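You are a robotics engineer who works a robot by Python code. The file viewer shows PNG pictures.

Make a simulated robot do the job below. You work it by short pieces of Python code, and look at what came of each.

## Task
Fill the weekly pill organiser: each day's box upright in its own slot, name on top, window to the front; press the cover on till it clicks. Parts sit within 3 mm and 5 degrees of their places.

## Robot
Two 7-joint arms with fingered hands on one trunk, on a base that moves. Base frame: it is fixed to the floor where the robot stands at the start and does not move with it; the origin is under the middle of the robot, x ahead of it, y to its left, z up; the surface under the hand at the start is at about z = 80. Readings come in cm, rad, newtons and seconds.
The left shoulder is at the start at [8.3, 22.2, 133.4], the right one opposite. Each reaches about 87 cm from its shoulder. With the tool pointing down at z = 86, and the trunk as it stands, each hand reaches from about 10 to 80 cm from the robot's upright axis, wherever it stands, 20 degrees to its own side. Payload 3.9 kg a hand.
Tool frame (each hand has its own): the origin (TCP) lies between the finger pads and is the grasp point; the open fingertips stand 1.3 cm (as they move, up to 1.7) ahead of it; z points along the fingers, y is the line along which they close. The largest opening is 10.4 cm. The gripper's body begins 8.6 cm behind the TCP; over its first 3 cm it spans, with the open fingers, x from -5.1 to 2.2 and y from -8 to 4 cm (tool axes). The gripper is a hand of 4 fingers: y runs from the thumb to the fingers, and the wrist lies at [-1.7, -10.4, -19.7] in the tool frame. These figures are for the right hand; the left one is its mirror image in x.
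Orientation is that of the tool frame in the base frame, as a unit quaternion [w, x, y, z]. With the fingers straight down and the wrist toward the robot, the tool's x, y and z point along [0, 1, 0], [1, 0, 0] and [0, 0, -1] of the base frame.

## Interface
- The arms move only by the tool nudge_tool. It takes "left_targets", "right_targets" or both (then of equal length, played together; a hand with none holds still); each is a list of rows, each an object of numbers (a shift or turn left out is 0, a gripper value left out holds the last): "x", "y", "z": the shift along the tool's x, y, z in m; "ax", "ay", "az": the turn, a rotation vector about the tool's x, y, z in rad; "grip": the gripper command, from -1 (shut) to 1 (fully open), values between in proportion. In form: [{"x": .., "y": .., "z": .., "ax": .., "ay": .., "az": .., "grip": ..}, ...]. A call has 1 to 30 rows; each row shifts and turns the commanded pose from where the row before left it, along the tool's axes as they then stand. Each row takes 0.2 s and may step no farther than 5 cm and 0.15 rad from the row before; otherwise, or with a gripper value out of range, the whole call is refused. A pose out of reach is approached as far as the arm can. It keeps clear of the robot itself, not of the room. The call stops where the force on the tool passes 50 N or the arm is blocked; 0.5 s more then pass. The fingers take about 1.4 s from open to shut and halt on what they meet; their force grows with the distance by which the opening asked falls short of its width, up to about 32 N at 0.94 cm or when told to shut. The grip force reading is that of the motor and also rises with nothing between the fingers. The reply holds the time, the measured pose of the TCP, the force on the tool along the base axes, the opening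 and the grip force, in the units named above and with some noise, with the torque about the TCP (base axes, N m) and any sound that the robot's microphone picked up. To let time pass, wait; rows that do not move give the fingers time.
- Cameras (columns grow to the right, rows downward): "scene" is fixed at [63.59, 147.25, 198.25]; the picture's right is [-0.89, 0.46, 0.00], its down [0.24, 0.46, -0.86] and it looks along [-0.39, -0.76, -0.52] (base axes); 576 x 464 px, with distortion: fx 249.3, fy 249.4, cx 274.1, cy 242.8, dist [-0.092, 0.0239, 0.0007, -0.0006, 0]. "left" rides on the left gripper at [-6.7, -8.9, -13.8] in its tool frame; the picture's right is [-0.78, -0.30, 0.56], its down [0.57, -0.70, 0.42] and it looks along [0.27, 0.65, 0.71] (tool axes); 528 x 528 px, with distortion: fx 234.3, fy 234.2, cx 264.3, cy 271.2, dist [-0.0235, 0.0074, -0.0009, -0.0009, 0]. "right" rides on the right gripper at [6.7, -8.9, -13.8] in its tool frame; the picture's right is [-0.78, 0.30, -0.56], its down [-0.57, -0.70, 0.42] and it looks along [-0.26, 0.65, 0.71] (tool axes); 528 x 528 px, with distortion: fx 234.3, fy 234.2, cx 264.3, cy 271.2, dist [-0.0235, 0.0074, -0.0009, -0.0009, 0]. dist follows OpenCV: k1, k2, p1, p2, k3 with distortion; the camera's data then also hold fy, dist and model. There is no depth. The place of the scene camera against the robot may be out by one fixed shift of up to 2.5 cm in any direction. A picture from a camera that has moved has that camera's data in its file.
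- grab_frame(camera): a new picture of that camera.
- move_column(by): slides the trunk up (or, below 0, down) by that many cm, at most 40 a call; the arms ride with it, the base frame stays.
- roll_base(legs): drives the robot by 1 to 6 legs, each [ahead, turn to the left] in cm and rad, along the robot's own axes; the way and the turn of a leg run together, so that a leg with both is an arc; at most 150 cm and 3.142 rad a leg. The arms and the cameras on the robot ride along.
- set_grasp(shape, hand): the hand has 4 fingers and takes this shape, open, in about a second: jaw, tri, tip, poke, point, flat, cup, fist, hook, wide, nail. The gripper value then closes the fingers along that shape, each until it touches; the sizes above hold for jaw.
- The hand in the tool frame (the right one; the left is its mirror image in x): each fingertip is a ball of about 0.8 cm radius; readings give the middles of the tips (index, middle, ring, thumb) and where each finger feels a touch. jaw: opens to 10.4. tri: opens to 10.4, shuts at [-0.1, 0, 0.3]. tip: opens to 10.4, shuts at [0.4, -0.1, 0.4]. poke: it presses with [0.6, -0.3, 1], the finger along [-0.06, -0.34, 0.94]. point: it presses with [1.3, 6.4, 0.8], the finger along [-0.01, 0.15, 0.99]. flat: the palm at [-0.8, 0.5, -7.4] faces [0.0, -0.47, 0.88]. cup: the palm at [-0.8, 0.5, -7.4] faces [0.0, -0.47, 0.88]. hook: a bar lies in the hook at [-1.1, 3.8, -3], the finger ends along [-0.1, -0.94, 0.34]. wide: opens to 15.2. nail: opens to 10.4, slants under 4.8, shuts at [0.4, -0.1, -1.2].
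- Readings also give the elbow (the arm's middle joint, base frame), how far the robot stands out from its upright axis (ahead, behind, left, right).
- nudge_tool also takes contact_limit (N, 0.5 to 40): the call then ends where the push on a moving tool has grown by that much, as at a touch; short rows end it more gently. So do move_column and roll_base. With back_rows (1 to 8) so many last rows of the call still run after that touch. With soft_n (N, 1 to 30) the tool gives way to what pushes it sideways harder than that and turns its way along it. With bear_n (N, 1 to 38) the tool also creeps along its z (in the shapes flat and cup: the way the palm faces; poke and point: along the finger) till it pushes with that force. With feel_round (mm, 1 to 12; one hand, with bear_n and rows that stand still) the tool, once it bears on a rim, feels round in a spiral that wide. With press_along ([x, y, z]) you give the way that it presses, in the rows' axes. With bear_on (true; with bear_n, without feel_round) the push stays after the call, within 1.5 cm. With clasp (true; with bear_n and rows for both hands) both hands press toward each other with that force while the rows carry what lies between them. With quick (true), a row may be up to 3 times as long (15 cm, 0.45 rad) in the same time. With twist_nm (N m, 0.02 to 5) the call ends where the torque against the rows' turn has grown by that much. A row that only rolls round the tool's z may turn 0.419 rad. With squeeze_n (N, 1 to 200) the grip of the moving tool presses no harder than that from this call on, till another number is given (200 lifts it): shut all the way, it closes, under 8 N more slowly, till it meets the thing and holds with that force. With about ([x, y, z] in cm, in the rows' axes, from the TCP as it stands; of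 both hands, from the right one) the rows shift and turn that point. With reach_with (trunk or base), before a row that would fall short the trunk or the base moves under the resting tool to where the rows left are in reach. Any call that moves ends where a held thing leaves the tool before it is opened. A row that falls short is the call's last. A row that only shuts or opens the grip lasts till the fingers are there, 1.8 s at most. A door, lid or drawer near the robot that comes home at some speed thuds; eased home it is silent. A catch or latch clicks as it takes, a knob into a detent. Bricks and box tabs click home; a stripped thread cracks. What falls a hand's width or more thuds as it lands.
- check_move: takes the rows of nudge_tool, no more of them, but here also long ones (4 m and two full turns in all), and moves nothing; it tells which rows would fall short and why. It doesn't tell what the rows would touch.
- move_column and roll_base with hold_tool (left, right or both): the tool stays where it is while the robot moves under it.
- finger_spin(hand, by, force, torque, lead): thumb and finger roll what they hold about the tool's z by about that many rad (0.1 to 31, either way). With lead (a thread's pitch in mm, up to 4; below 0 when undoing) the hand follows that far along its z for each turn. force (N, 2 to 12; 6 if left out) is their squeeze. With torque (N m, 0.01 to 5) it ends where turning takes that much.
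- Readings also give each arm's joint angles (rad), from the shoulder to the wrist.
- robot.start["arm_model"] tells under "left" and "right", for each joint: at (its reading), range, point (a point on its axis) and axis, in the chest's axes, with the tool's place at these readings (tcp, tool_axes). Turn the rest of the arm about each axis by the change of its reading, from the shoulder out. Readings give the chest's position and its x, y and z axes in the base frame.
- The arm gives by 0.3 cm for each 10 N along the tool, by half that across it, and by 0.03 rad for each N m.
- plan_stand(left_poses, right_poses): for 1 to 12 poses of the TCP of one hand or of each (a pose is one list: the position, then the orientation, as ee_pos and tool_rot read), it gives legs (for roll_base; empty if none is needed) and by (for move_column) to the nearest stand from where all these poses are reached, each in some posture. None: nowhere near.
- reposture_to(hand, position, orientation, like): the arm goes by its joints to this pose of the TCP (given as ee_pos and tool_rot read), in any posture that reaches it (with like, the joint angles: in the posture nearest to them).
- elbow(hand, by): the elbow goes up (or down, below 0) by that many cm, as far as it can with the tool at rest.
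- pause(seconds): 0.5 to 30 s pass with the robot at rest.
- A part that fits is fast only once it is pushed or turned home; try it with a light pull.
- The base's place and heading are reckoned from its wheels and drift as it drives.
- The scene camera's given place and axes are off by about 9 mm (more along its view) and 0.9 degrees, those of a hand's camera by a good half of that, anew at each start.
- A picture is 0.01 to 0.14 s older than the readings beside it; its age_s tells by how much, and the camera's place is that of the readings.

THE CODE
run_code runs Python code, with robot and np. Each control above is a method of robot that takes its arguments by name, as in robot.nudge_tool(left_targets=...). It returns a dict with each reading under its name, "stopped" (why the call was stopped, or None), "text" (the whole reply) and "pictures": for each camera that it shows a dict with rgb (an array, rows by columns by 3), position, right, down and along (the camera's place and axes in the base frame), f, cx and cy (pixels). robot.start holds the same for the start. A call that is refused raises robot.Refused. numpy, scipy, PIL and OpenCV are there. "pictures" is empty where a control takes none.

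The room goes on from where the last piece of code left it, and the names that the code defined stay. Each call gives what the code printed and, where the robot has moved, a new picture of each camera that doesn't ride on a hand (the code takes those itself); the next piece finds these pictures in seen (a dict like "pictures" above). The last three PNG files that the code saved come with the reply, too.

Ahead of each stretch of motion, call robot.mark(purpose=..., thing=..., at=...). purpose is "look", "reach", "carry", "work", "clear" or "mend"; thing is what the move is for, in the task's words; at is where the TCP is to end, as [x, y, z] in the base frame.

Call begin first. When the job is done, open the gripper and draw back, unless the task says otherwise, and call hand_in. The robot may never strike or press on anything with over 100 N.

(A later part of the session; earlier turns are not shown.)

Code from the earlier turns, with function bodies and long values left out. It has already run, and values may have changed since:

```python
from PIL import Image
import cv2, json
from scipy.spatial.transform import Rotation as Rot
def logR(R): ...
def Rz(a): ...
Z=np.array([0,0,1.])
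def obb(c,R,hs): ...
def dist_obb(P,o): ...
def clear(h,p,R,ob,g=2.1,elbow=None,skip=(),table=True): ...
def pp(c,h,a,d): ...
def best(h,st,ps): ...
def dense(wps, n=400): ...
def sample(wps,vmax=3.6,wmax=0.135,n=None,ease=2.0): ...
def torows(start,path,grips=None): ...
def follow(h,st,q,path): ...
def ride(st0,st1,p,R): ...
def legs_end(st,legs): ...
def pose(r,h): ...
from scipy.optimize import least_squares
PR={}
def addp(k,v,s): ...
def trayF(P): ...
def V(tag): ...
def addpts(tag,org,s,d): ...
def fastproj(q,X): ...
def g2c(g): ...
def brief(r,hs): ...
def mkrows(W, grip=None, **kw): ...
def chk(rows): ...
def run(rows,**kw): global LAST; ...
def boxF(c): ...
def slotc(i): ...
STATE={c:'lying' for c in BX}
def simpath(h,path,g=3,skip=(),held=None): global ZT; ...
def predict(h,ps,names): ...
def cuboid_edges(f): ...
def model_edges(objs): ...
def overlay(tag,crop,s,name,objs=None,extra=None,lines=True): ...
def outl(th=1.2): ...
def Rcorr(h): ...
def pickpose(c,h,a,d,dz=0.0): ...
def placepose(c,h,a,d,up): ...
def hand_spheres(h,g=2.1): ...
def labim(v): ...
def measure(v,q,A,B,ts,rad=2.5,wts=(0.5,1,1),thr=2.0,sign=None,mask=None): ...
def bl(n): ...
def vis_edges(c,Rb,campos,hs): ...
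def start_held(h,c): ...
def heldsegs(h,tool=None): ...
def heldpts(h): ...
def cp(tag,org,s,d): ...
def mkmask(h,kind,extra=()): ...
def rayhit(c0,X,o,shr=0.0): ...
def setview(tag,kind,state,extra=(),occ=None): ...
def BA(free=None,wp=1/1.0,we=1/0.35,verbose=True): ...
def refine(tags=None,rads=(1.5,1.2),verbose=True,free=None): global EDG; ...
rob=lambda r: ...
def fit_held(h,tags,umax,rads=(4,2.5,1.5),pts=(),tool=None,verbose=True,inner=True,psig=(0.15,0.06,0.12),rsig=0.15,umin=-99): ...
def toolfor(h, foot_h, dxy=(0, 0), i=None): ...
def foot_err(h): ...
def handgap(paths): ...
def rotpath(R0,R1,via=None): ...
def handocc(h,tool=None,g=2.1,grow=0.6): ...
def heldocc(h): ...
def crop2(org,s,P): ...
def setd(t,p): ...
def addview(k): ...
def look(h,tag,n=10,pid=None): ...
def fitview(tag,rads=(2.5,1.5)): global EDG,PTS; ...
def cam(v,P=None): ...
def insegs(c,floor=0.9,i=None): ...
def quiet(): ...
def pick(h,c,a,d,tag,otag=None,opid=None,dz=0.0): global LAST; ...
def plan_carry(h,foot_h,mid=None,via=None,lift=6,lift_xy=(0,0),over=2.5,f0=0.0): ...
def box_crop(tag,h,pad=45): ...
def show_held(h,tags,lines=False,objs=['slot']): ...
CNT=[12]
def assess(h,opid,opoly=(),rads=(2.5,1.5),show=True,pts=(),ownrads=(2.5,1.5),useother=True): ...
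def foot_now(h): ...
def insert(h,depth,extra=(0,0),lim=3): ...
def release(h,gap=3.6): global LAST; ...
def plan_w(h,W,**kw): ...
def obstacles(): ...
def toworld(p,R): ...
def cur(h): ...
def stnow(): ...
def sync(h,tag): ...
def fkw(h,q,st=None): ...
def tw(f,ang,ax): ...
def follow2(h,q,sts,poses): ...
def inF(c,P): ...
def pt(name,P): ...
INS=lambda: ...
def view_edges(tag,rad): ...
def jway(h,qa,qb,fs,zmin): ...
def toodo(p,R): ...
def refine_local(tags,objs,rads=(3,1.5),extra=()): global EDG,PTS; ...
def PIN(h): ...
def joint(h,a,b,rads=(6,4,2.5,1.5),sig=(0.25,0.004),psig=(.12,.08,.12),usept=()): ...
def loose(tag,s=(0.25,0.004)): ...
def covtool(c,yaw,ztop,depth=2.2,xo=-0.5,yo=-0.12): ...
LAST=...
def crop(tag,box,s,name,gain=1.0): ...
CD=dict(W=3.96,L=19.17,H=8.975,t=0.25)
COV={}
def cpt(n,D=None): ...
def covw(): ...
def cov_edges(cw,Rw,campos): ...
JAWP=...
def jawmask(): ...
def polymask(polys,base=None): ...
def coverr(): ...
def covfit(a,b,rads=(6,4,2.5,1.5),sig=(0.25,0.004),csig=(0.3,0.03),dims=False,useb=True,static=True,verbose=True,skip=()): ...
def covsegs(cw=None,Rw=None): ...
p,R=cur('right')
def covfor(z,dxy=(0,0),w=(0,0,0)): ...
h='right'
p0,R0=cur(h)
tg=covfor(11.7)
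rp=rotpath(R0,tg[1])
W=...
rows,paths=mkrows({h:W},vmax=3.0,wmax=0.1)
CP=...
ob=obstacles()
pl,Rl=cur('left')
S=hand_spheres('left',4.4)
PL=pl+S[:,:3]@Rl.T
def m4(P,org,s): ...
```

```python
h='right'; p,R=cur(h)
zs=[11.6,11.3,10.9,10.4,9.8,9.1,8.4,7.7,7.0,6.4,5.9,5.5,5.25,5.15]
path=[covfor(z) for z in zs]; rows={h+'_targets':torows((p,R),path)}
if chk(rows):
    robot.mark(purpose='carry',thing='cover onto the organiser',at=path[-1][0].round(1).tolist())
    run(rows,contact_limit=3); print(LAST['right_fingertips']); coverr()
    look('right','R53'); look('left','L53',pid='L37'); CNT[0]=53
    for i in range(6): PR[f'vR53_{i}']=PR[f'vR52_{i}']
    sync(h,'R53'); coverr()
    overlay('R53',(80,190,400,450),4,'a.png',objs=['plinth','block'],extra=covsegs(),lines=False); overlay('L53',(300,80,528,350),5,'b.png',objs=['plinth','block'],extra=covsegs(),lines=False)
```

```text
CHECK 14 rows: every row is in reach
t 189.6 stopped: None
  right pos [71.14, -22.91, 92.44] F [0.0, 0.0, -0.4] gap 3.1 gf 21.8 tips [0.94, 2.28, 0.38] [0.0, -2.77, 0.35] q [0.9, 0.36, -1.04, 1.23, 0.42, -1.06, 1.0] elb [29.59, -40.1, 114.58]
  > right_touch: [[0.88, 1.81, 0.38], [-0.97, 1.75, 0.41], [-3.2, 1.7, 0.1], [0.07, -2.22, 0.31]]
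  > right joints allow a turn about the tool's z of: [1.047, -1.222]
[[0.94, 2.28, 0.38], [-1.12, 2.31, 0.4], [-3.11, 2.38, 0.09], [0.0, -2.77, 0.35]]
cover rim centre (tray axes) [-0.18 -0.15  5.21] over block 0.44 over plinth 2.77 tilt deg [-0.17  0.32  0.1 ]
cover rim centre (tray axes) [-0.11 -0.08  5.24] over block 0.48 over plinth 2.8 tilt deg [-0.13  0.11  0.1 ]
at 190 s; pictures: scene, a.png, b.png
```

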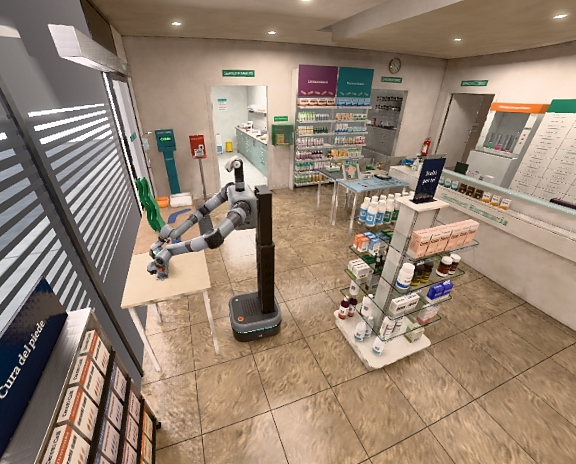

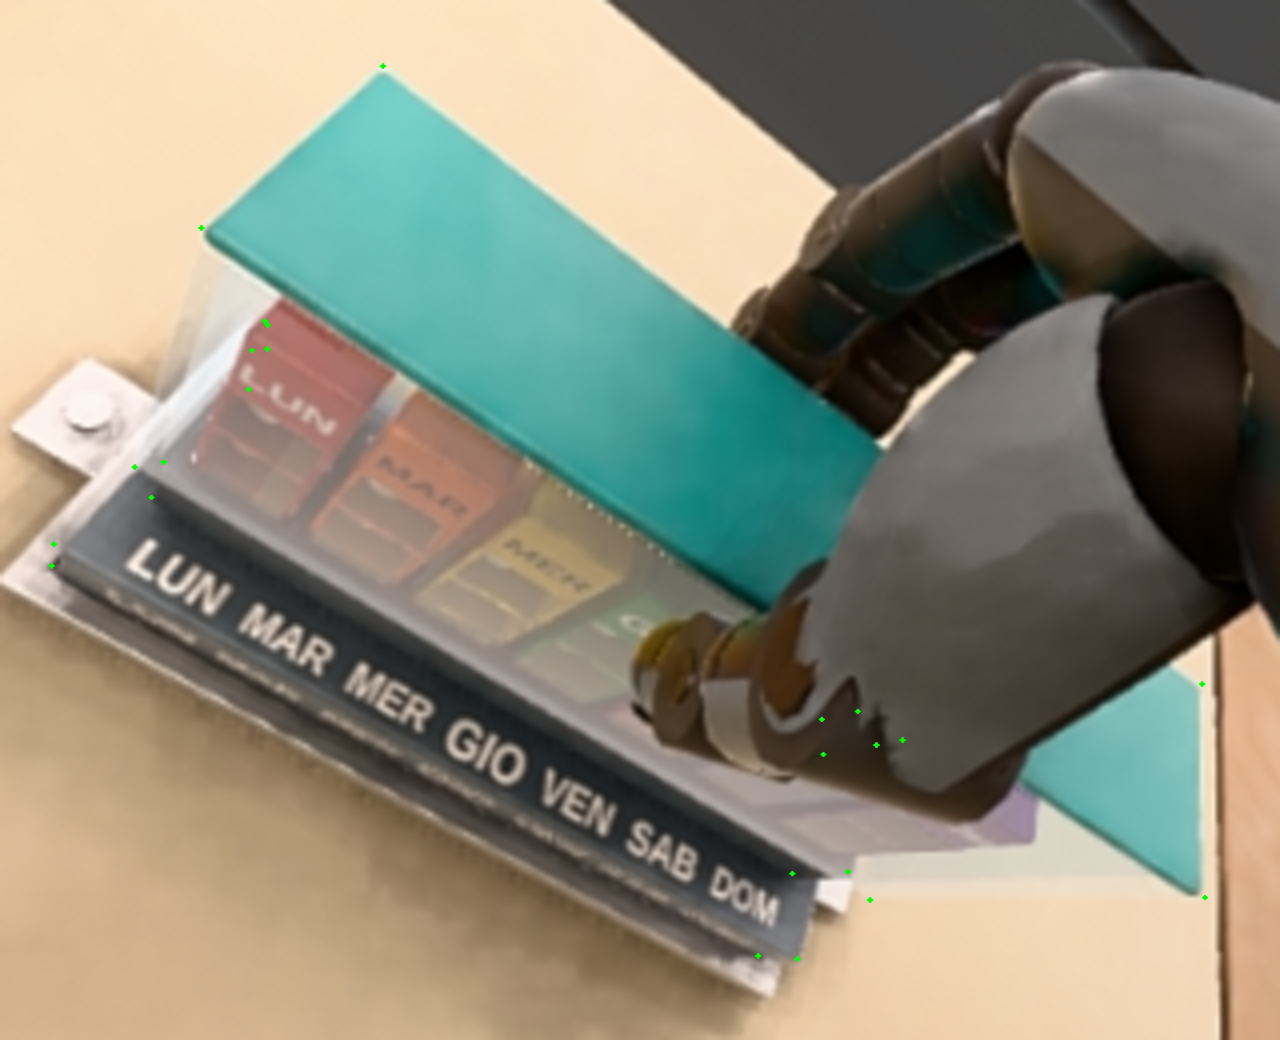

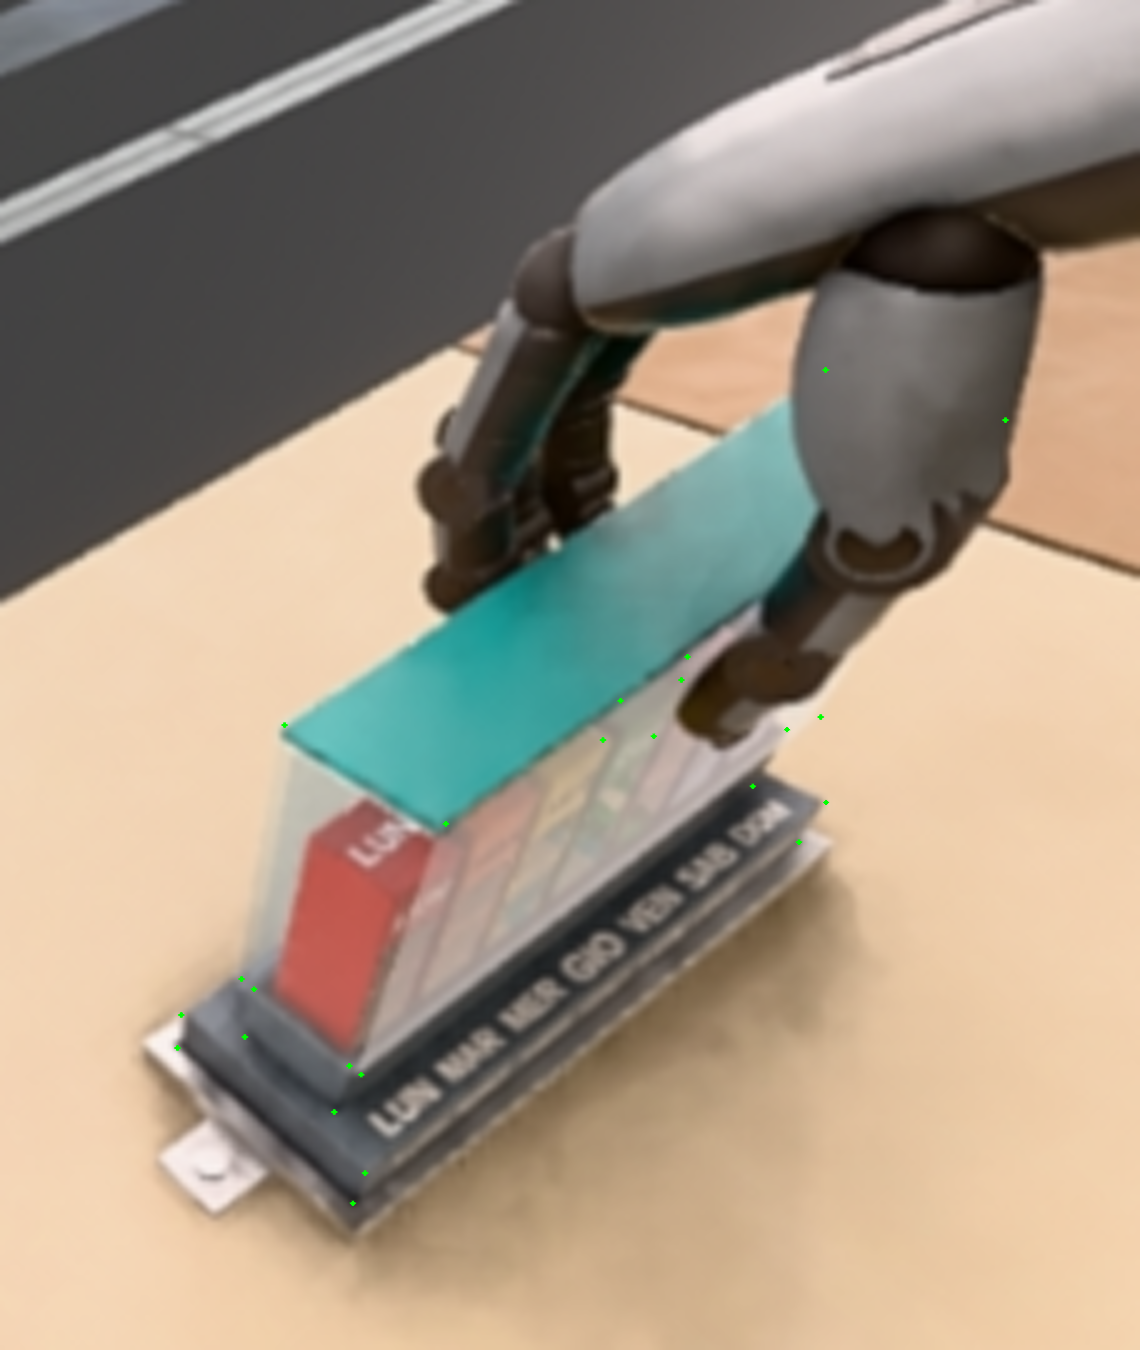

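```python
V('L53')['hmask']=polymask([m4([(410,600),(410,450),(520,230),(700,100),(700,350),(630,400),(630,510),(450,630)],(300,80),5),m4([(665,710),(750,600),(800,510),(780,280),(1060,250),(1020,510),(840,700),(730,760)],(300,80),5)],mkmask('left','mid'))
covfit('R53','L53',rads=(3,2,1.5),csig=(0.1,0.01))
overlay('R53',(80,190,400,450),4,'a.png',objs=['plinth','block'],extra=covsegs()); overlay('L53',(320,140,500,340),6,'b.png',objs=['plinth'],extra=covsegs())
crop('L53',(325,255,395,330),14,'c.png',1.5)
```

```text
('R53', (1, -1, 1), (1, 1, 1), 34, 0.03, 0.03)
   ('R53', (-1, -1, 2), (-1, 1, 2), 78, -0.0, 0.02)
   ('R53', (-1, -1, 0), (-1, 1, 0), 83, -0.04, 0.04)
   ('R53', (-1, 1, 1), (1, 1, 1), 24, -0.05, 0.02)
   ('R53', (-1, -1, 1), (1, -1, 1), 21, 0.04, 0.03)
   ('R53', (-1, -1, 0), (-1, -1, 2), 31, 0.01, 0.23)
   ('R53', (-1, 1, 0), (-1, 1, 2), 17, -0.02, 0.24)
   ('L53', (1, -1, 1), (1, 1, 1), 30, 0.03, 0.2)
   ('L53', (-1, -1, 2), (-1, 1, 2), 28, 0.03, 0.04)
   ('L53', (-1, -1, 0), (-1, 1, 0), 46, 0.05, 0.02)
   ('L53', (-1, 1, 2), (1, 1, 2), 14, 0.0, 0.03)
   ('L53', (-1, 1, 0), (1, 1, 0), 3, -0.48, 0.0)
   ('L53', (1, 1, 0), (1, 1, 2), 19, 0.25, 0.25)
   [('Ired', 3, 0.96), ('Ired', 9, -1.03), ('Iorange', 2, -0.04), ('Ipurple', 13, -0.59), ('plinth', 4, 0.33), ('plinth', 10, 0.52)]
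view [ 0.087  0.176  0.022  0.    -0.001  0.001] in-hand change [ 0.01  0.01 -0.03] [ 0.04  0.   -0.01] {'W': 4.02, 'L': np.float64(19.17), 'H': np.float64(8.991), 't': np.float64(0.254)}
cover rim centre (tray axes) [-0.08  0.04  5.23] over block 0.46 over plinth 2.79 tilt deg [-0.12  0.22  0.11]
at 190 s; pictures: a.png, b.png, c.png
```

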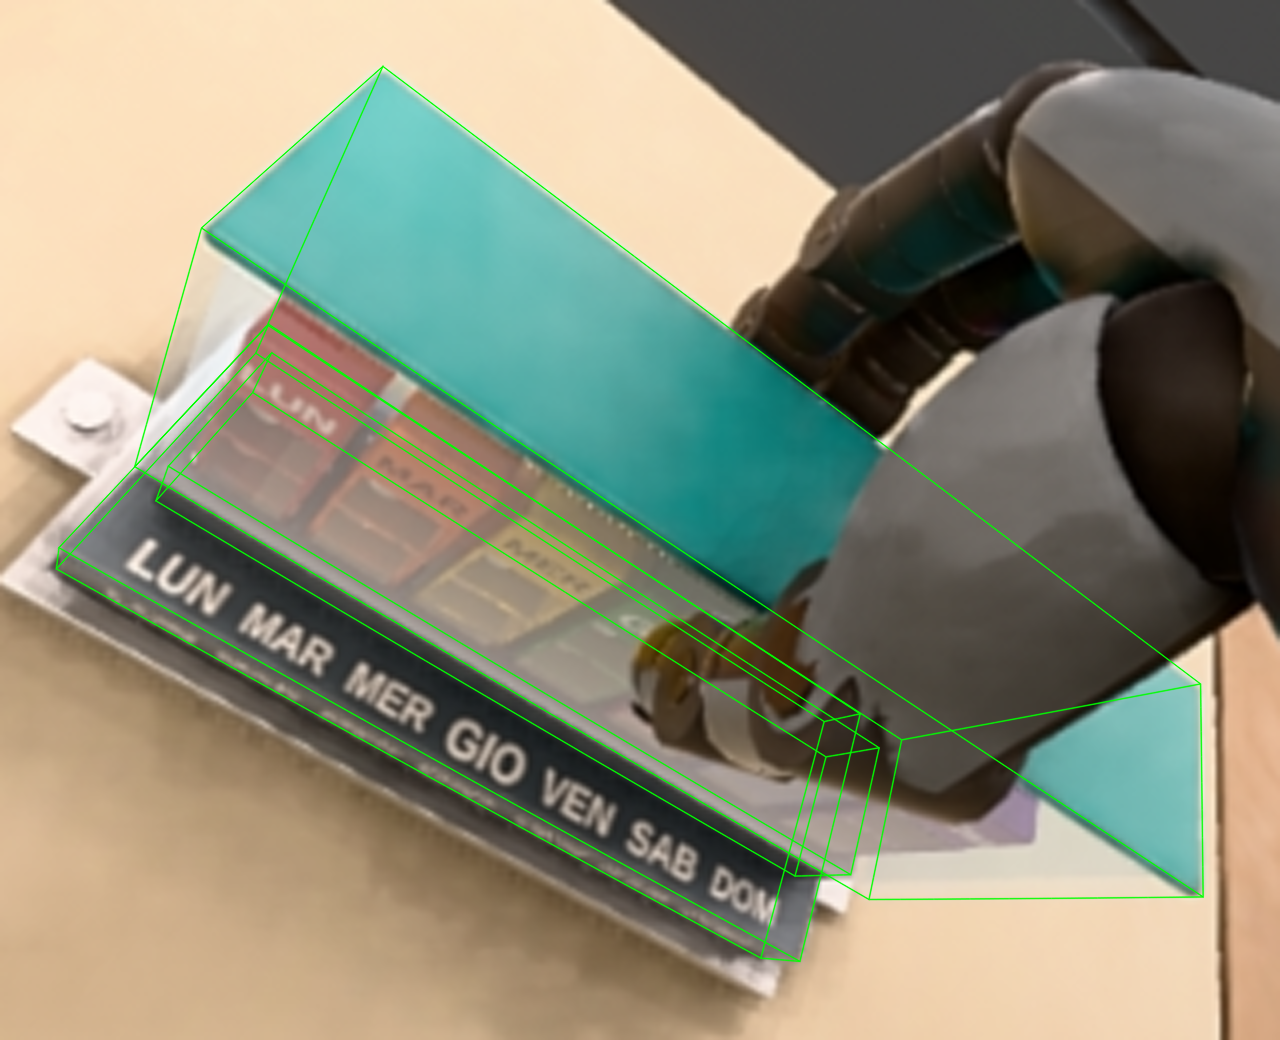

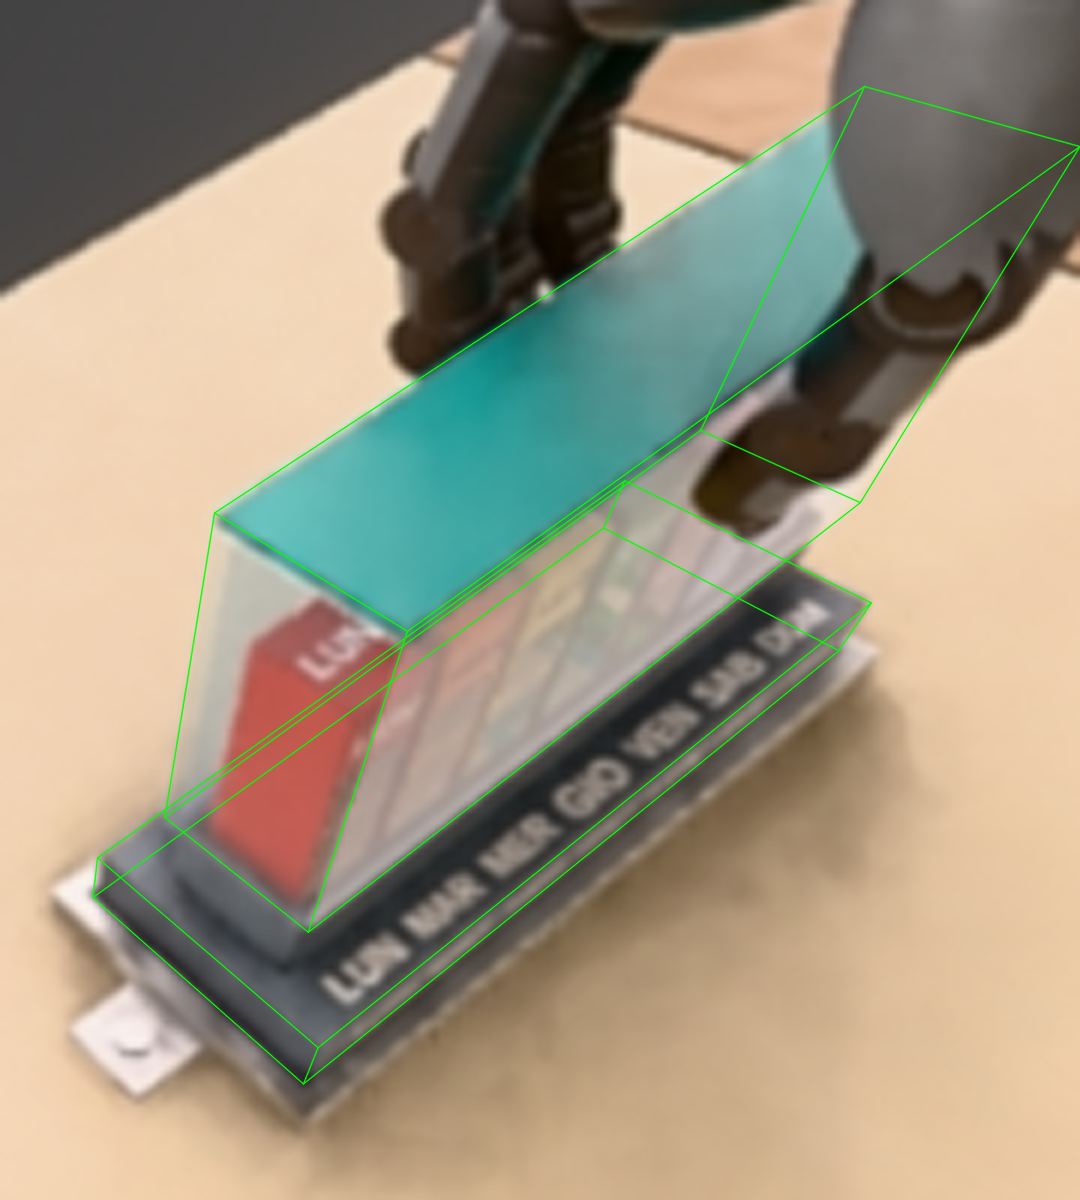

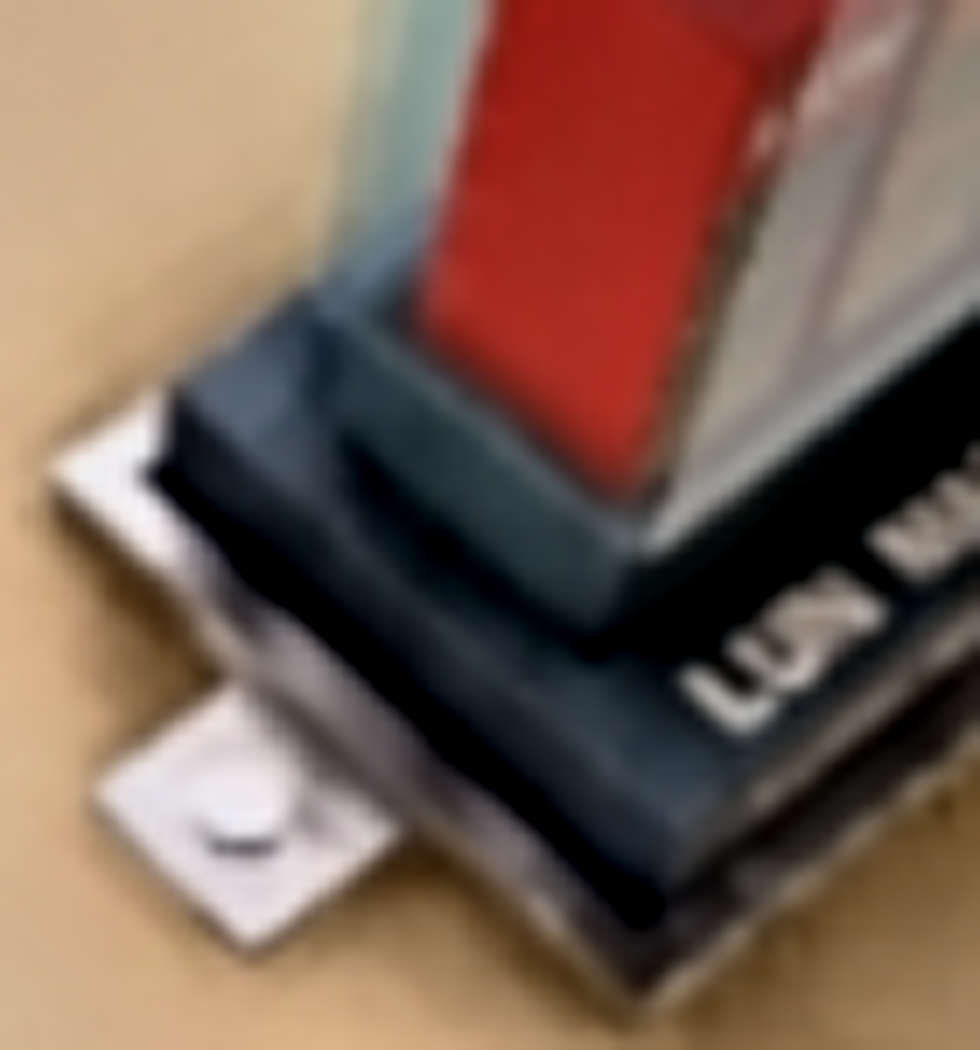

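```python
h='right'; p,R=cur(h)
zs=[5.2,5.1,4.95,4.8,4.6,4.4,4.15,3.9,3.6,3.3,3.05,2.85,2.7,2.55,2.4,2.3]
path=[covfor(z,(0.03,0.0)) for z in zs]; rows={h+'_targets':torows((p,R),path)}
robot.mark(purpose='work',thing='cover onto the organiser',at=path[-1][0].round(1).tolist())
run(rows,contact_limit=5); print(LAST['text']); coverr()
look('right','R54'); look('left','L54',pid='L37'); CNT[0]=54
for i in range(6): PR[f'vR54_{i}']=PR[f'vR53_{i}']
sync(h,'R54'); coverr()
overlay('R54',(80,190,400,450),4,'a.png',objs=['plinth','block'],extra=covsegs(),lines=False); overlay('L54',(300,80,528,350),5,'b.png',objs=['plinth','block'],extra=covsegs(),lines=False)
```

```text
t 193.4 stopped: stopped in row 16 (right hand): the force on the tool changed by as much as was asked; the commanded pose now lies on the row's line, as far along as the tool got
  right pos [71.19, -22.94, 89.95] F [0.2, 0.8, 0.8] gap 3.09 gf 21.8 tips [0.94, 2.28, 0.38] [0.0, -2.77, 0.35] q [0.88, 0.34, -1.08, 1.17, 0.4, -0.98, 1.02] elb [29.5, -39.16, 113.47]
  > right_touch: [[0.95, 1.85, 0.36], [-1.09, 1.75, 0.36], [-3.09, 1.7, 0.12], [-0.01, -2.26, 0.29]]
  > right joints allow a turn about the tool's z of: [1.047, -1.222]
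  > heard: snap
  > stopped in row 16 (right hand): the force on the tool changed by as much as was asked; the commanded pose now lies on the row's line, as far along as the tool got
t: 193.4
left_ee_pos: [72.64, 0.28, 97.01]
left_tool_rot: [0.116, 0.817, 0.533, -0.185]
left_wrist_force: [0.0, -0.8, 0.1]
left_ft_torque: [-0.02, -0.02, 0.0]
left_finger_gap: 4.33
left_grasp_force: 0.0
left_shape: tip
left_fingertips: [[-0.84, 2.97, 0.31], [1.2, -0.23, -4.66], [3.01, -0.71, -5.37], [0.05, -3.09, 0.36]]
left_joint angles: [1.056, 1.201, -1.379, 1.593, 1.653, -0.431, 0.459]
left_elbow: [39.74, 30.54, 128.49]
right_ee_pos: [71.19, -22.94, 89.95]
right_tool_rot: [0.001, 0.746, 0.666, 0.006]
right_wrist_force: [0.2, 0.8, 0.8]
right_ft_torque: [-0.05, 0.03, 0.02]
right_finger_gap: 3.09
right_grasp_force: 21.8
right_shape: jaw
right_fingertips: [[0.94, 2.28, 0.38], [-1.12, 2.31, 0.4], [-3.11, 2.38, 0.09], [0.0, -2.77, 0.35]]
right_touch: [[0.95, 1.85, 0.36], [-1.09, 1.75, 0.36], [-3.09, 1.7, 0.12], [-0.01, -2.26, 0.29]]
right_joint angles: [0.883, 0.342, -1.077, 1.171, 0.403, -0.983, 1.021]
right_elbow: [29.5, -39.16, 113.47]
right joints allow a turn about the tool's z of: [1.047, -1.222]
trunk travel left (down, up): [-75.3, 18.7]
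robot x, y, heading: [3.94, -7.37, -0.217]
stands out: [75.3, 24.0, 52.0, 33.4]
chest position: [3.95, -7.19, 130.0]
chest axes: [[0.9762, -0.2168, 0.0001], [0.2168, 0.9762, -0.0001], [-0.0001, 0.0002, 1.0]]
heard: snap
stopped in row 16 (right hand): the force on the tool changed by as much as was asked; the commanded pose now lies on the row's line, as far along as the tool got
cover rim centre (tray axes) [-0.04 -0.14  2.69] over block -2.08 over plinth 0.25 tilt deg [ 0.09 -0.3  -0.08]
cover rim centre (tray axes) [0.05 0.15 2.66] over block -2.11 over plinth 0.22 tilt deg [ 0.11 -0.27  0.02]
at 193 s; pictures: scene, a.png, b.png
```

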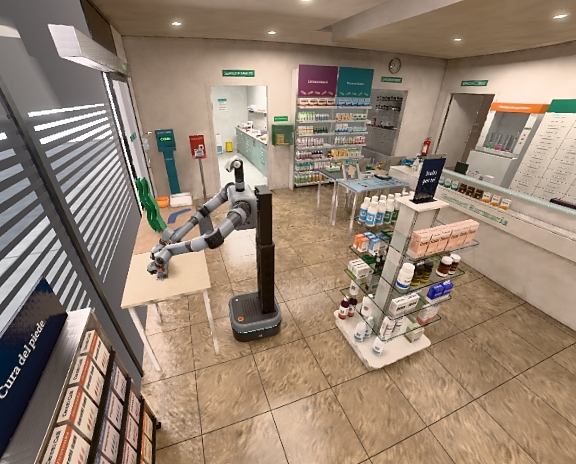

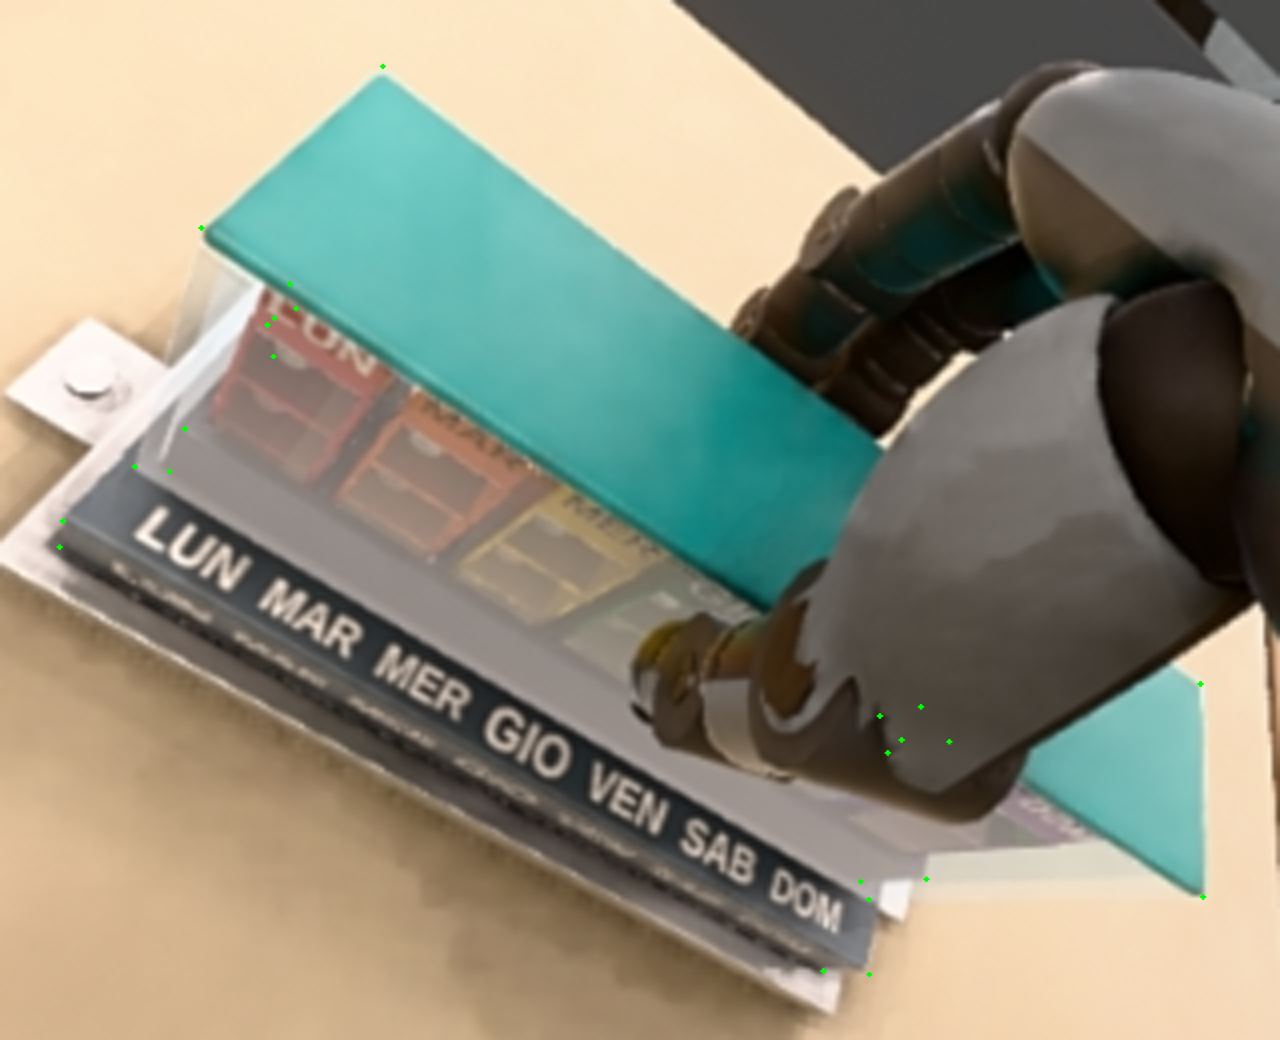

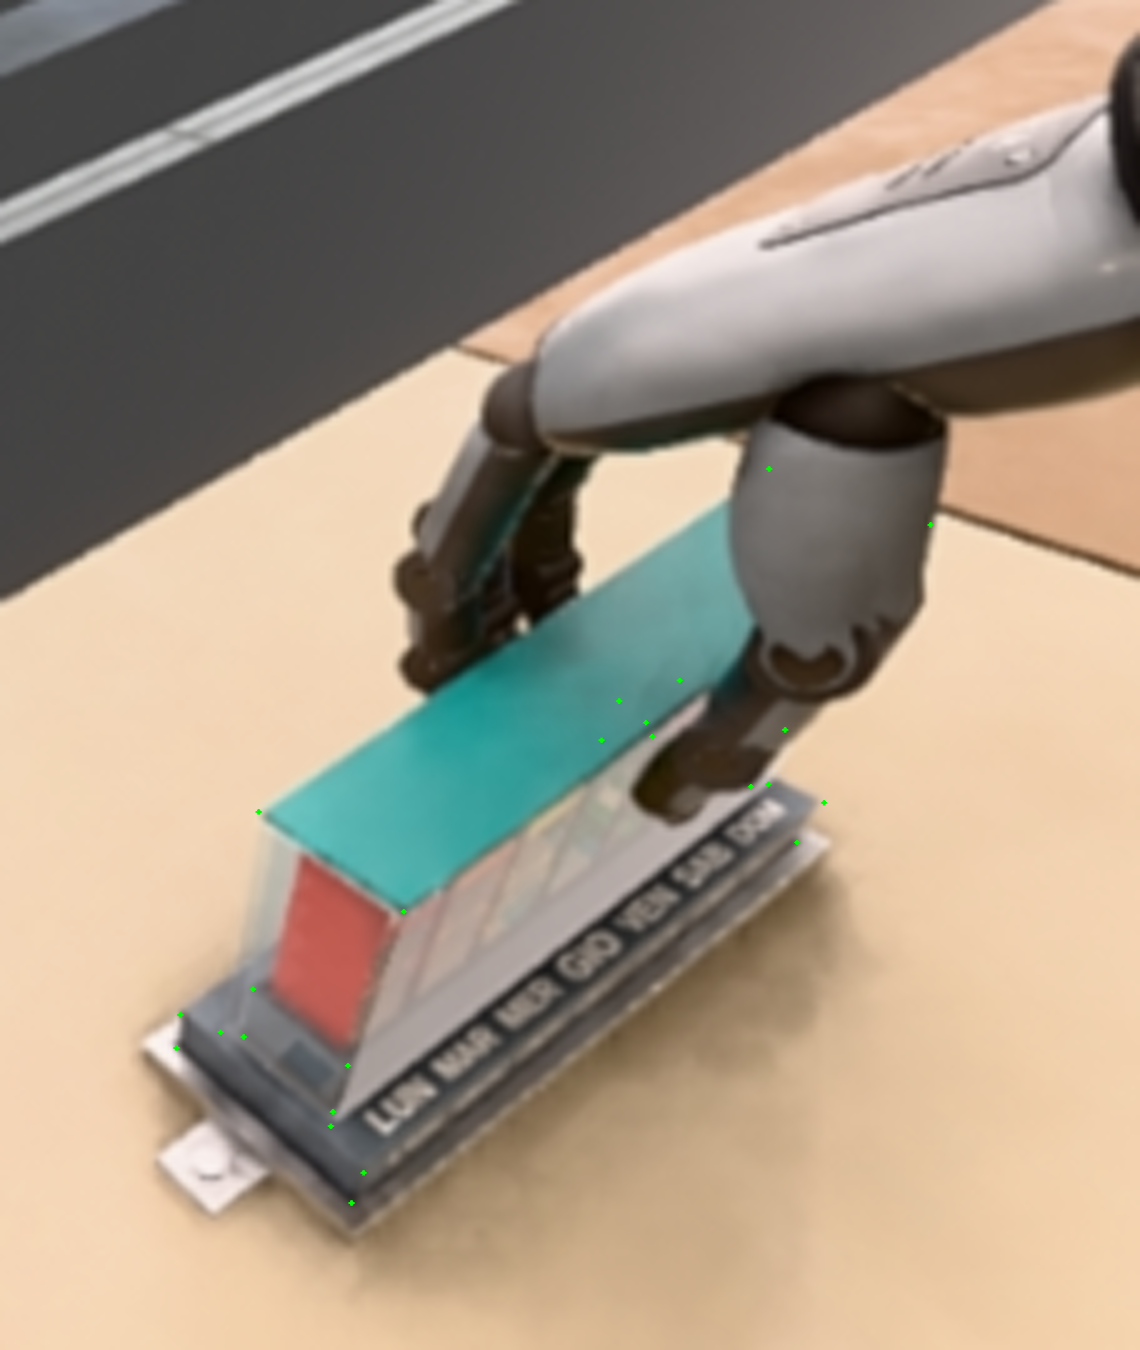

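```python
robot.mark(purpose='work',thing='cover (press home)',at=cur('right')[0].round(1).tolist())
LAST=robot.nudge_tool(right_targets=[{}]*8,bear_n=12); brief(LAST,['right']); print(LAST['right_fingertips'],LAST['right_ft_torque'])
look('right','R55'); look('left','L55',pid='L37'); CNT[0]=55
for i in range(6): PR[f'vR55_{i}']=PR[f'vR53_{i}']
sync('right','R55'); coverr()
a=V('L54')['p']['rgb'].astype(int); b=V('L55')['p']['rgb'].astype(int)
Image.fromarray(cv2.resize(np.concatenate([a[230:330,325:405],b[230:330,325:405]],1).astype(np.uint8),None,fx=8,fy=8,interpolation=cv2.INTER_CUBIC)).save('a.png')
```

```text
t 195.1 stopped: None
  right pos [71.39, -22.94, 89.71] F [-2.1, -2.4, 11.2] gap 3.16 gf 21.4 tips [0.94, 2.28, 0.38] [0.0, -2.77, 0.35] q [0.88, 0.34, -1.08, 1.16, 0.4, -0.98, 1.02] elb [29.78, -39.17, 113.72]
  > left_mean force: [0.29, 0.12, 0.08]
  > right_mean force: [-1.62, -1.34, 9.37]
  > right_touch: [[0.91, 1.75, 0.42], [-1.12, 1.79, 0.43], [-3.12, 1.72, -0.01], [0.09, -2.32, 0.24]]
  > right joints allow a turn about the tool's z of: [1.047, -1.222]
[[0.94, 2.28, 0.38], [-1.12, 2.31, 0.4], [-3.11, 2.38, 0.09], [0.0, -2.77, 0.35]] [0.0, 0.12, -0.05]
cover rim centre (tray axes) [0.12 0.08 2.58] over block -2.18 over plinth 0.14 tilt deg [ 0.2  -0.55  0.03]
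at 195 s; pictures: scene, a.png
```

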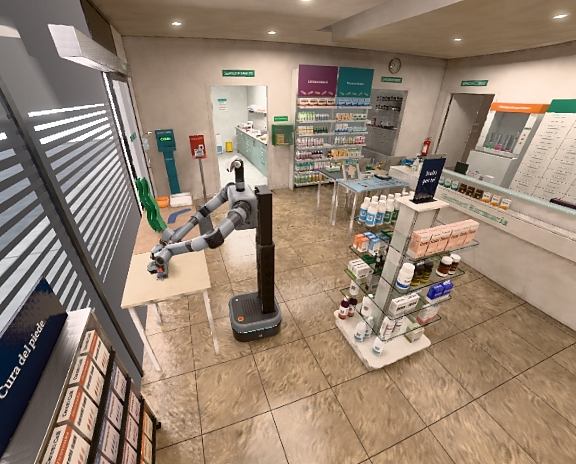

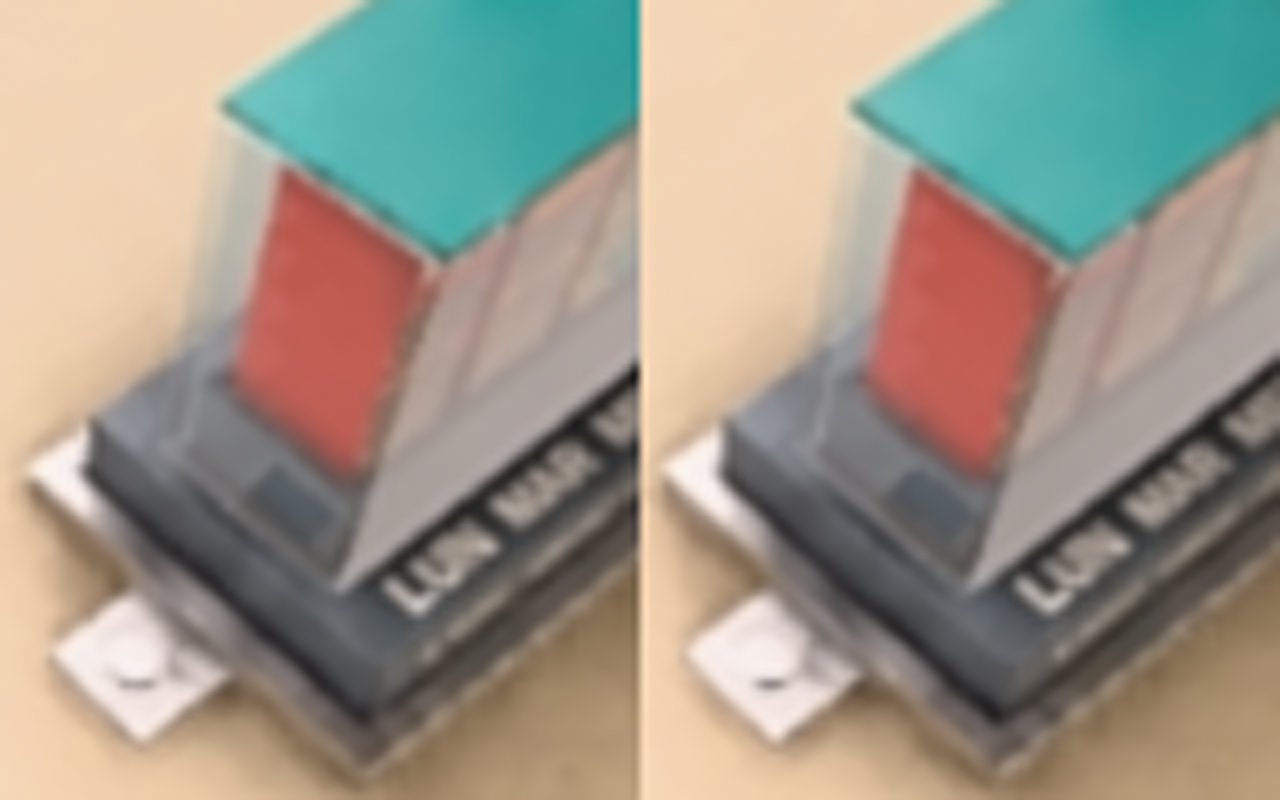

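```python
hm=polymask([m4([(385,690),(385,540),(490,370),(660,250),(660,460),(590,480),(590,600),(430,710)],(300,80),5),m4([(620,790),(700,690),(740,610),(720,400),(960,380),(940,610),(790,790),(680,835)],(300,80),5)],mkmask('left','mid'))
V('L55')['hmask']=hm; V('L54')['hmask']=hm
keep=dict(COV)
for a,b in(('R54','L54'),('R55','L55')):
    COV.update(keep); covfit(a,b,rads=(3,2,1.5),csig=(0.1,0.01))
overlay('R55',(80,190,400,450),4,'a.png',objs=['plinth'],extra=covsegs()); overlay('L55',(320,160,490,340),6,'b.png',objs=['plinth'],extra=covsegs())
crop('R55',(75,255,175,355),10,'c.png',1.5)
```

```text
('R54', (1, -1, 1), (1, 1, 1), 34, 0.04, 0.02)
   ('R54', (-1, -1, 2), (-1, 1, 2), 79, -0.02, 0.03)
   ('R54', (-1, -1, 0), (-1, 1, 0), 85, -0.06, 0.04)
   ('R54', (-1, 1, 1), (1, 1, 1), 24, -0.04, 0.01)
   ('R54', (-1, -1, 1), (1, -1, 1), 21, -0.13, 0.19)
   ('R54', (-1, -1, 0), (-1, -1, 2), 28, 0.23, 0.22)
   ('R54', (-1, 1, 0), (-1, 1, 2), 18, 0.0, 0.24)
   ('L54', (1, -1, 1), (1, 1, 1), 27, 0.21, 0.04)
   ('L54', (-1, -1, 2), (-1, 1, 2), 26, 0.05, 0.05)
   ('L54', (-1, -1, 0), (-1, 1, 0), 37, 0.05, 0.03)
   ('L54', (-1, 1, 2), (1, 1, 2), 13, -0.01, 0.24)
   ('L54', (-1, 1, 0), (1, 1, 0), 10, -0.22, 0.1)
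   ('L54', (1, 1, 0), (1, 1, 2), 13, 0.48, 0.22)
   [('Ired', 7, -1.01), ('Ipurple', 10, 0.03), ('plinth', 2, -1.31), ('plinth', 4, 0.52), ('plinth', 13, 0.21)]
view [ 0.103  0.104  0.025  0.    -0.001 -0.   ] in-hand change [-0.02 -0.    0.02] [-0.39  0.35 -0.05] {'W': 4.02, 'L': np.float64(19.17), 'H': np.float64(8.991), 't': np.float64(0.254)}
cover rim centre (tray axes) [0.01 0.02 2.68] over block -2.09 over plinth 0.24 tilt deg [-0.27  0.06 -0.13]
   ('R55', (1, -1, 1), (1, 1, 1), 34, 0.03, 0.02)
   ('R55', (-1, -1, 2), (-1, 1, 2), 79, -0.01, 0.02)
   ('R55', (-1, -1, 0), (-1, 1, 0), 85, -0.04, 0.04)
   ('R55', (-1, 1, 1), (1, 1, 1), 24, -0.03, 0.02)
   ('R55', (-1, -1, 1), (1, -1, 1), 21, -0.13, 0.2)
   ('R55', (-1, -1, 0), (-1, -1, 2), 28, 0.23, 0.23)
   ('R55', (-1, 1, 0), (-1, 1, 2), 17, -0.01, 0.21)
   ('L55', (1, -1, 1), (1, 1, 1), 27, 0.22, 0.04)
   ('L55', (-1, -1, 2), (-1, 1, 2), 27, 0.04, 0.03)
   ('L55', (-1, -1, 0), (-1, 1, 0), 37, 0.03, 0.02)
   ('L55', (-1, 1, 2), (1, 1, 2), 13, -0.02, 0.23)
   ('L55', (-1, 1, 0), (1, 1, 0), 11, -0.19, 0.04)
   ('L55', (1, 1, 0), (1, 1, 2), 12, 0.51, 0.25)
   [('Ired', 7, -0.75), ('Ipurple', 11, -0.27), ('plinth', 2, -1.46), ('plinth', 4, 0.41), ('plinth', 13, 0.26)]
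view [ 0.089  0.165  0.052  0.002 -0.001  0.   ] in-hand change [-0.03 -0.03  0.09] [-0.42  0.63 -0.03] {'W': 4.02, 'L': np.float64(19.17), 'H': np.float64(8.991), 't': np.float64(0.254)}
cover rim centre (tray axes) [-0.    0.02  2.69] over block -2.08 over plinth 0.25 tilt deg [-0.12  0.1  -0.06]
at 195 s; pictures: a.png, b.png, c.png
```

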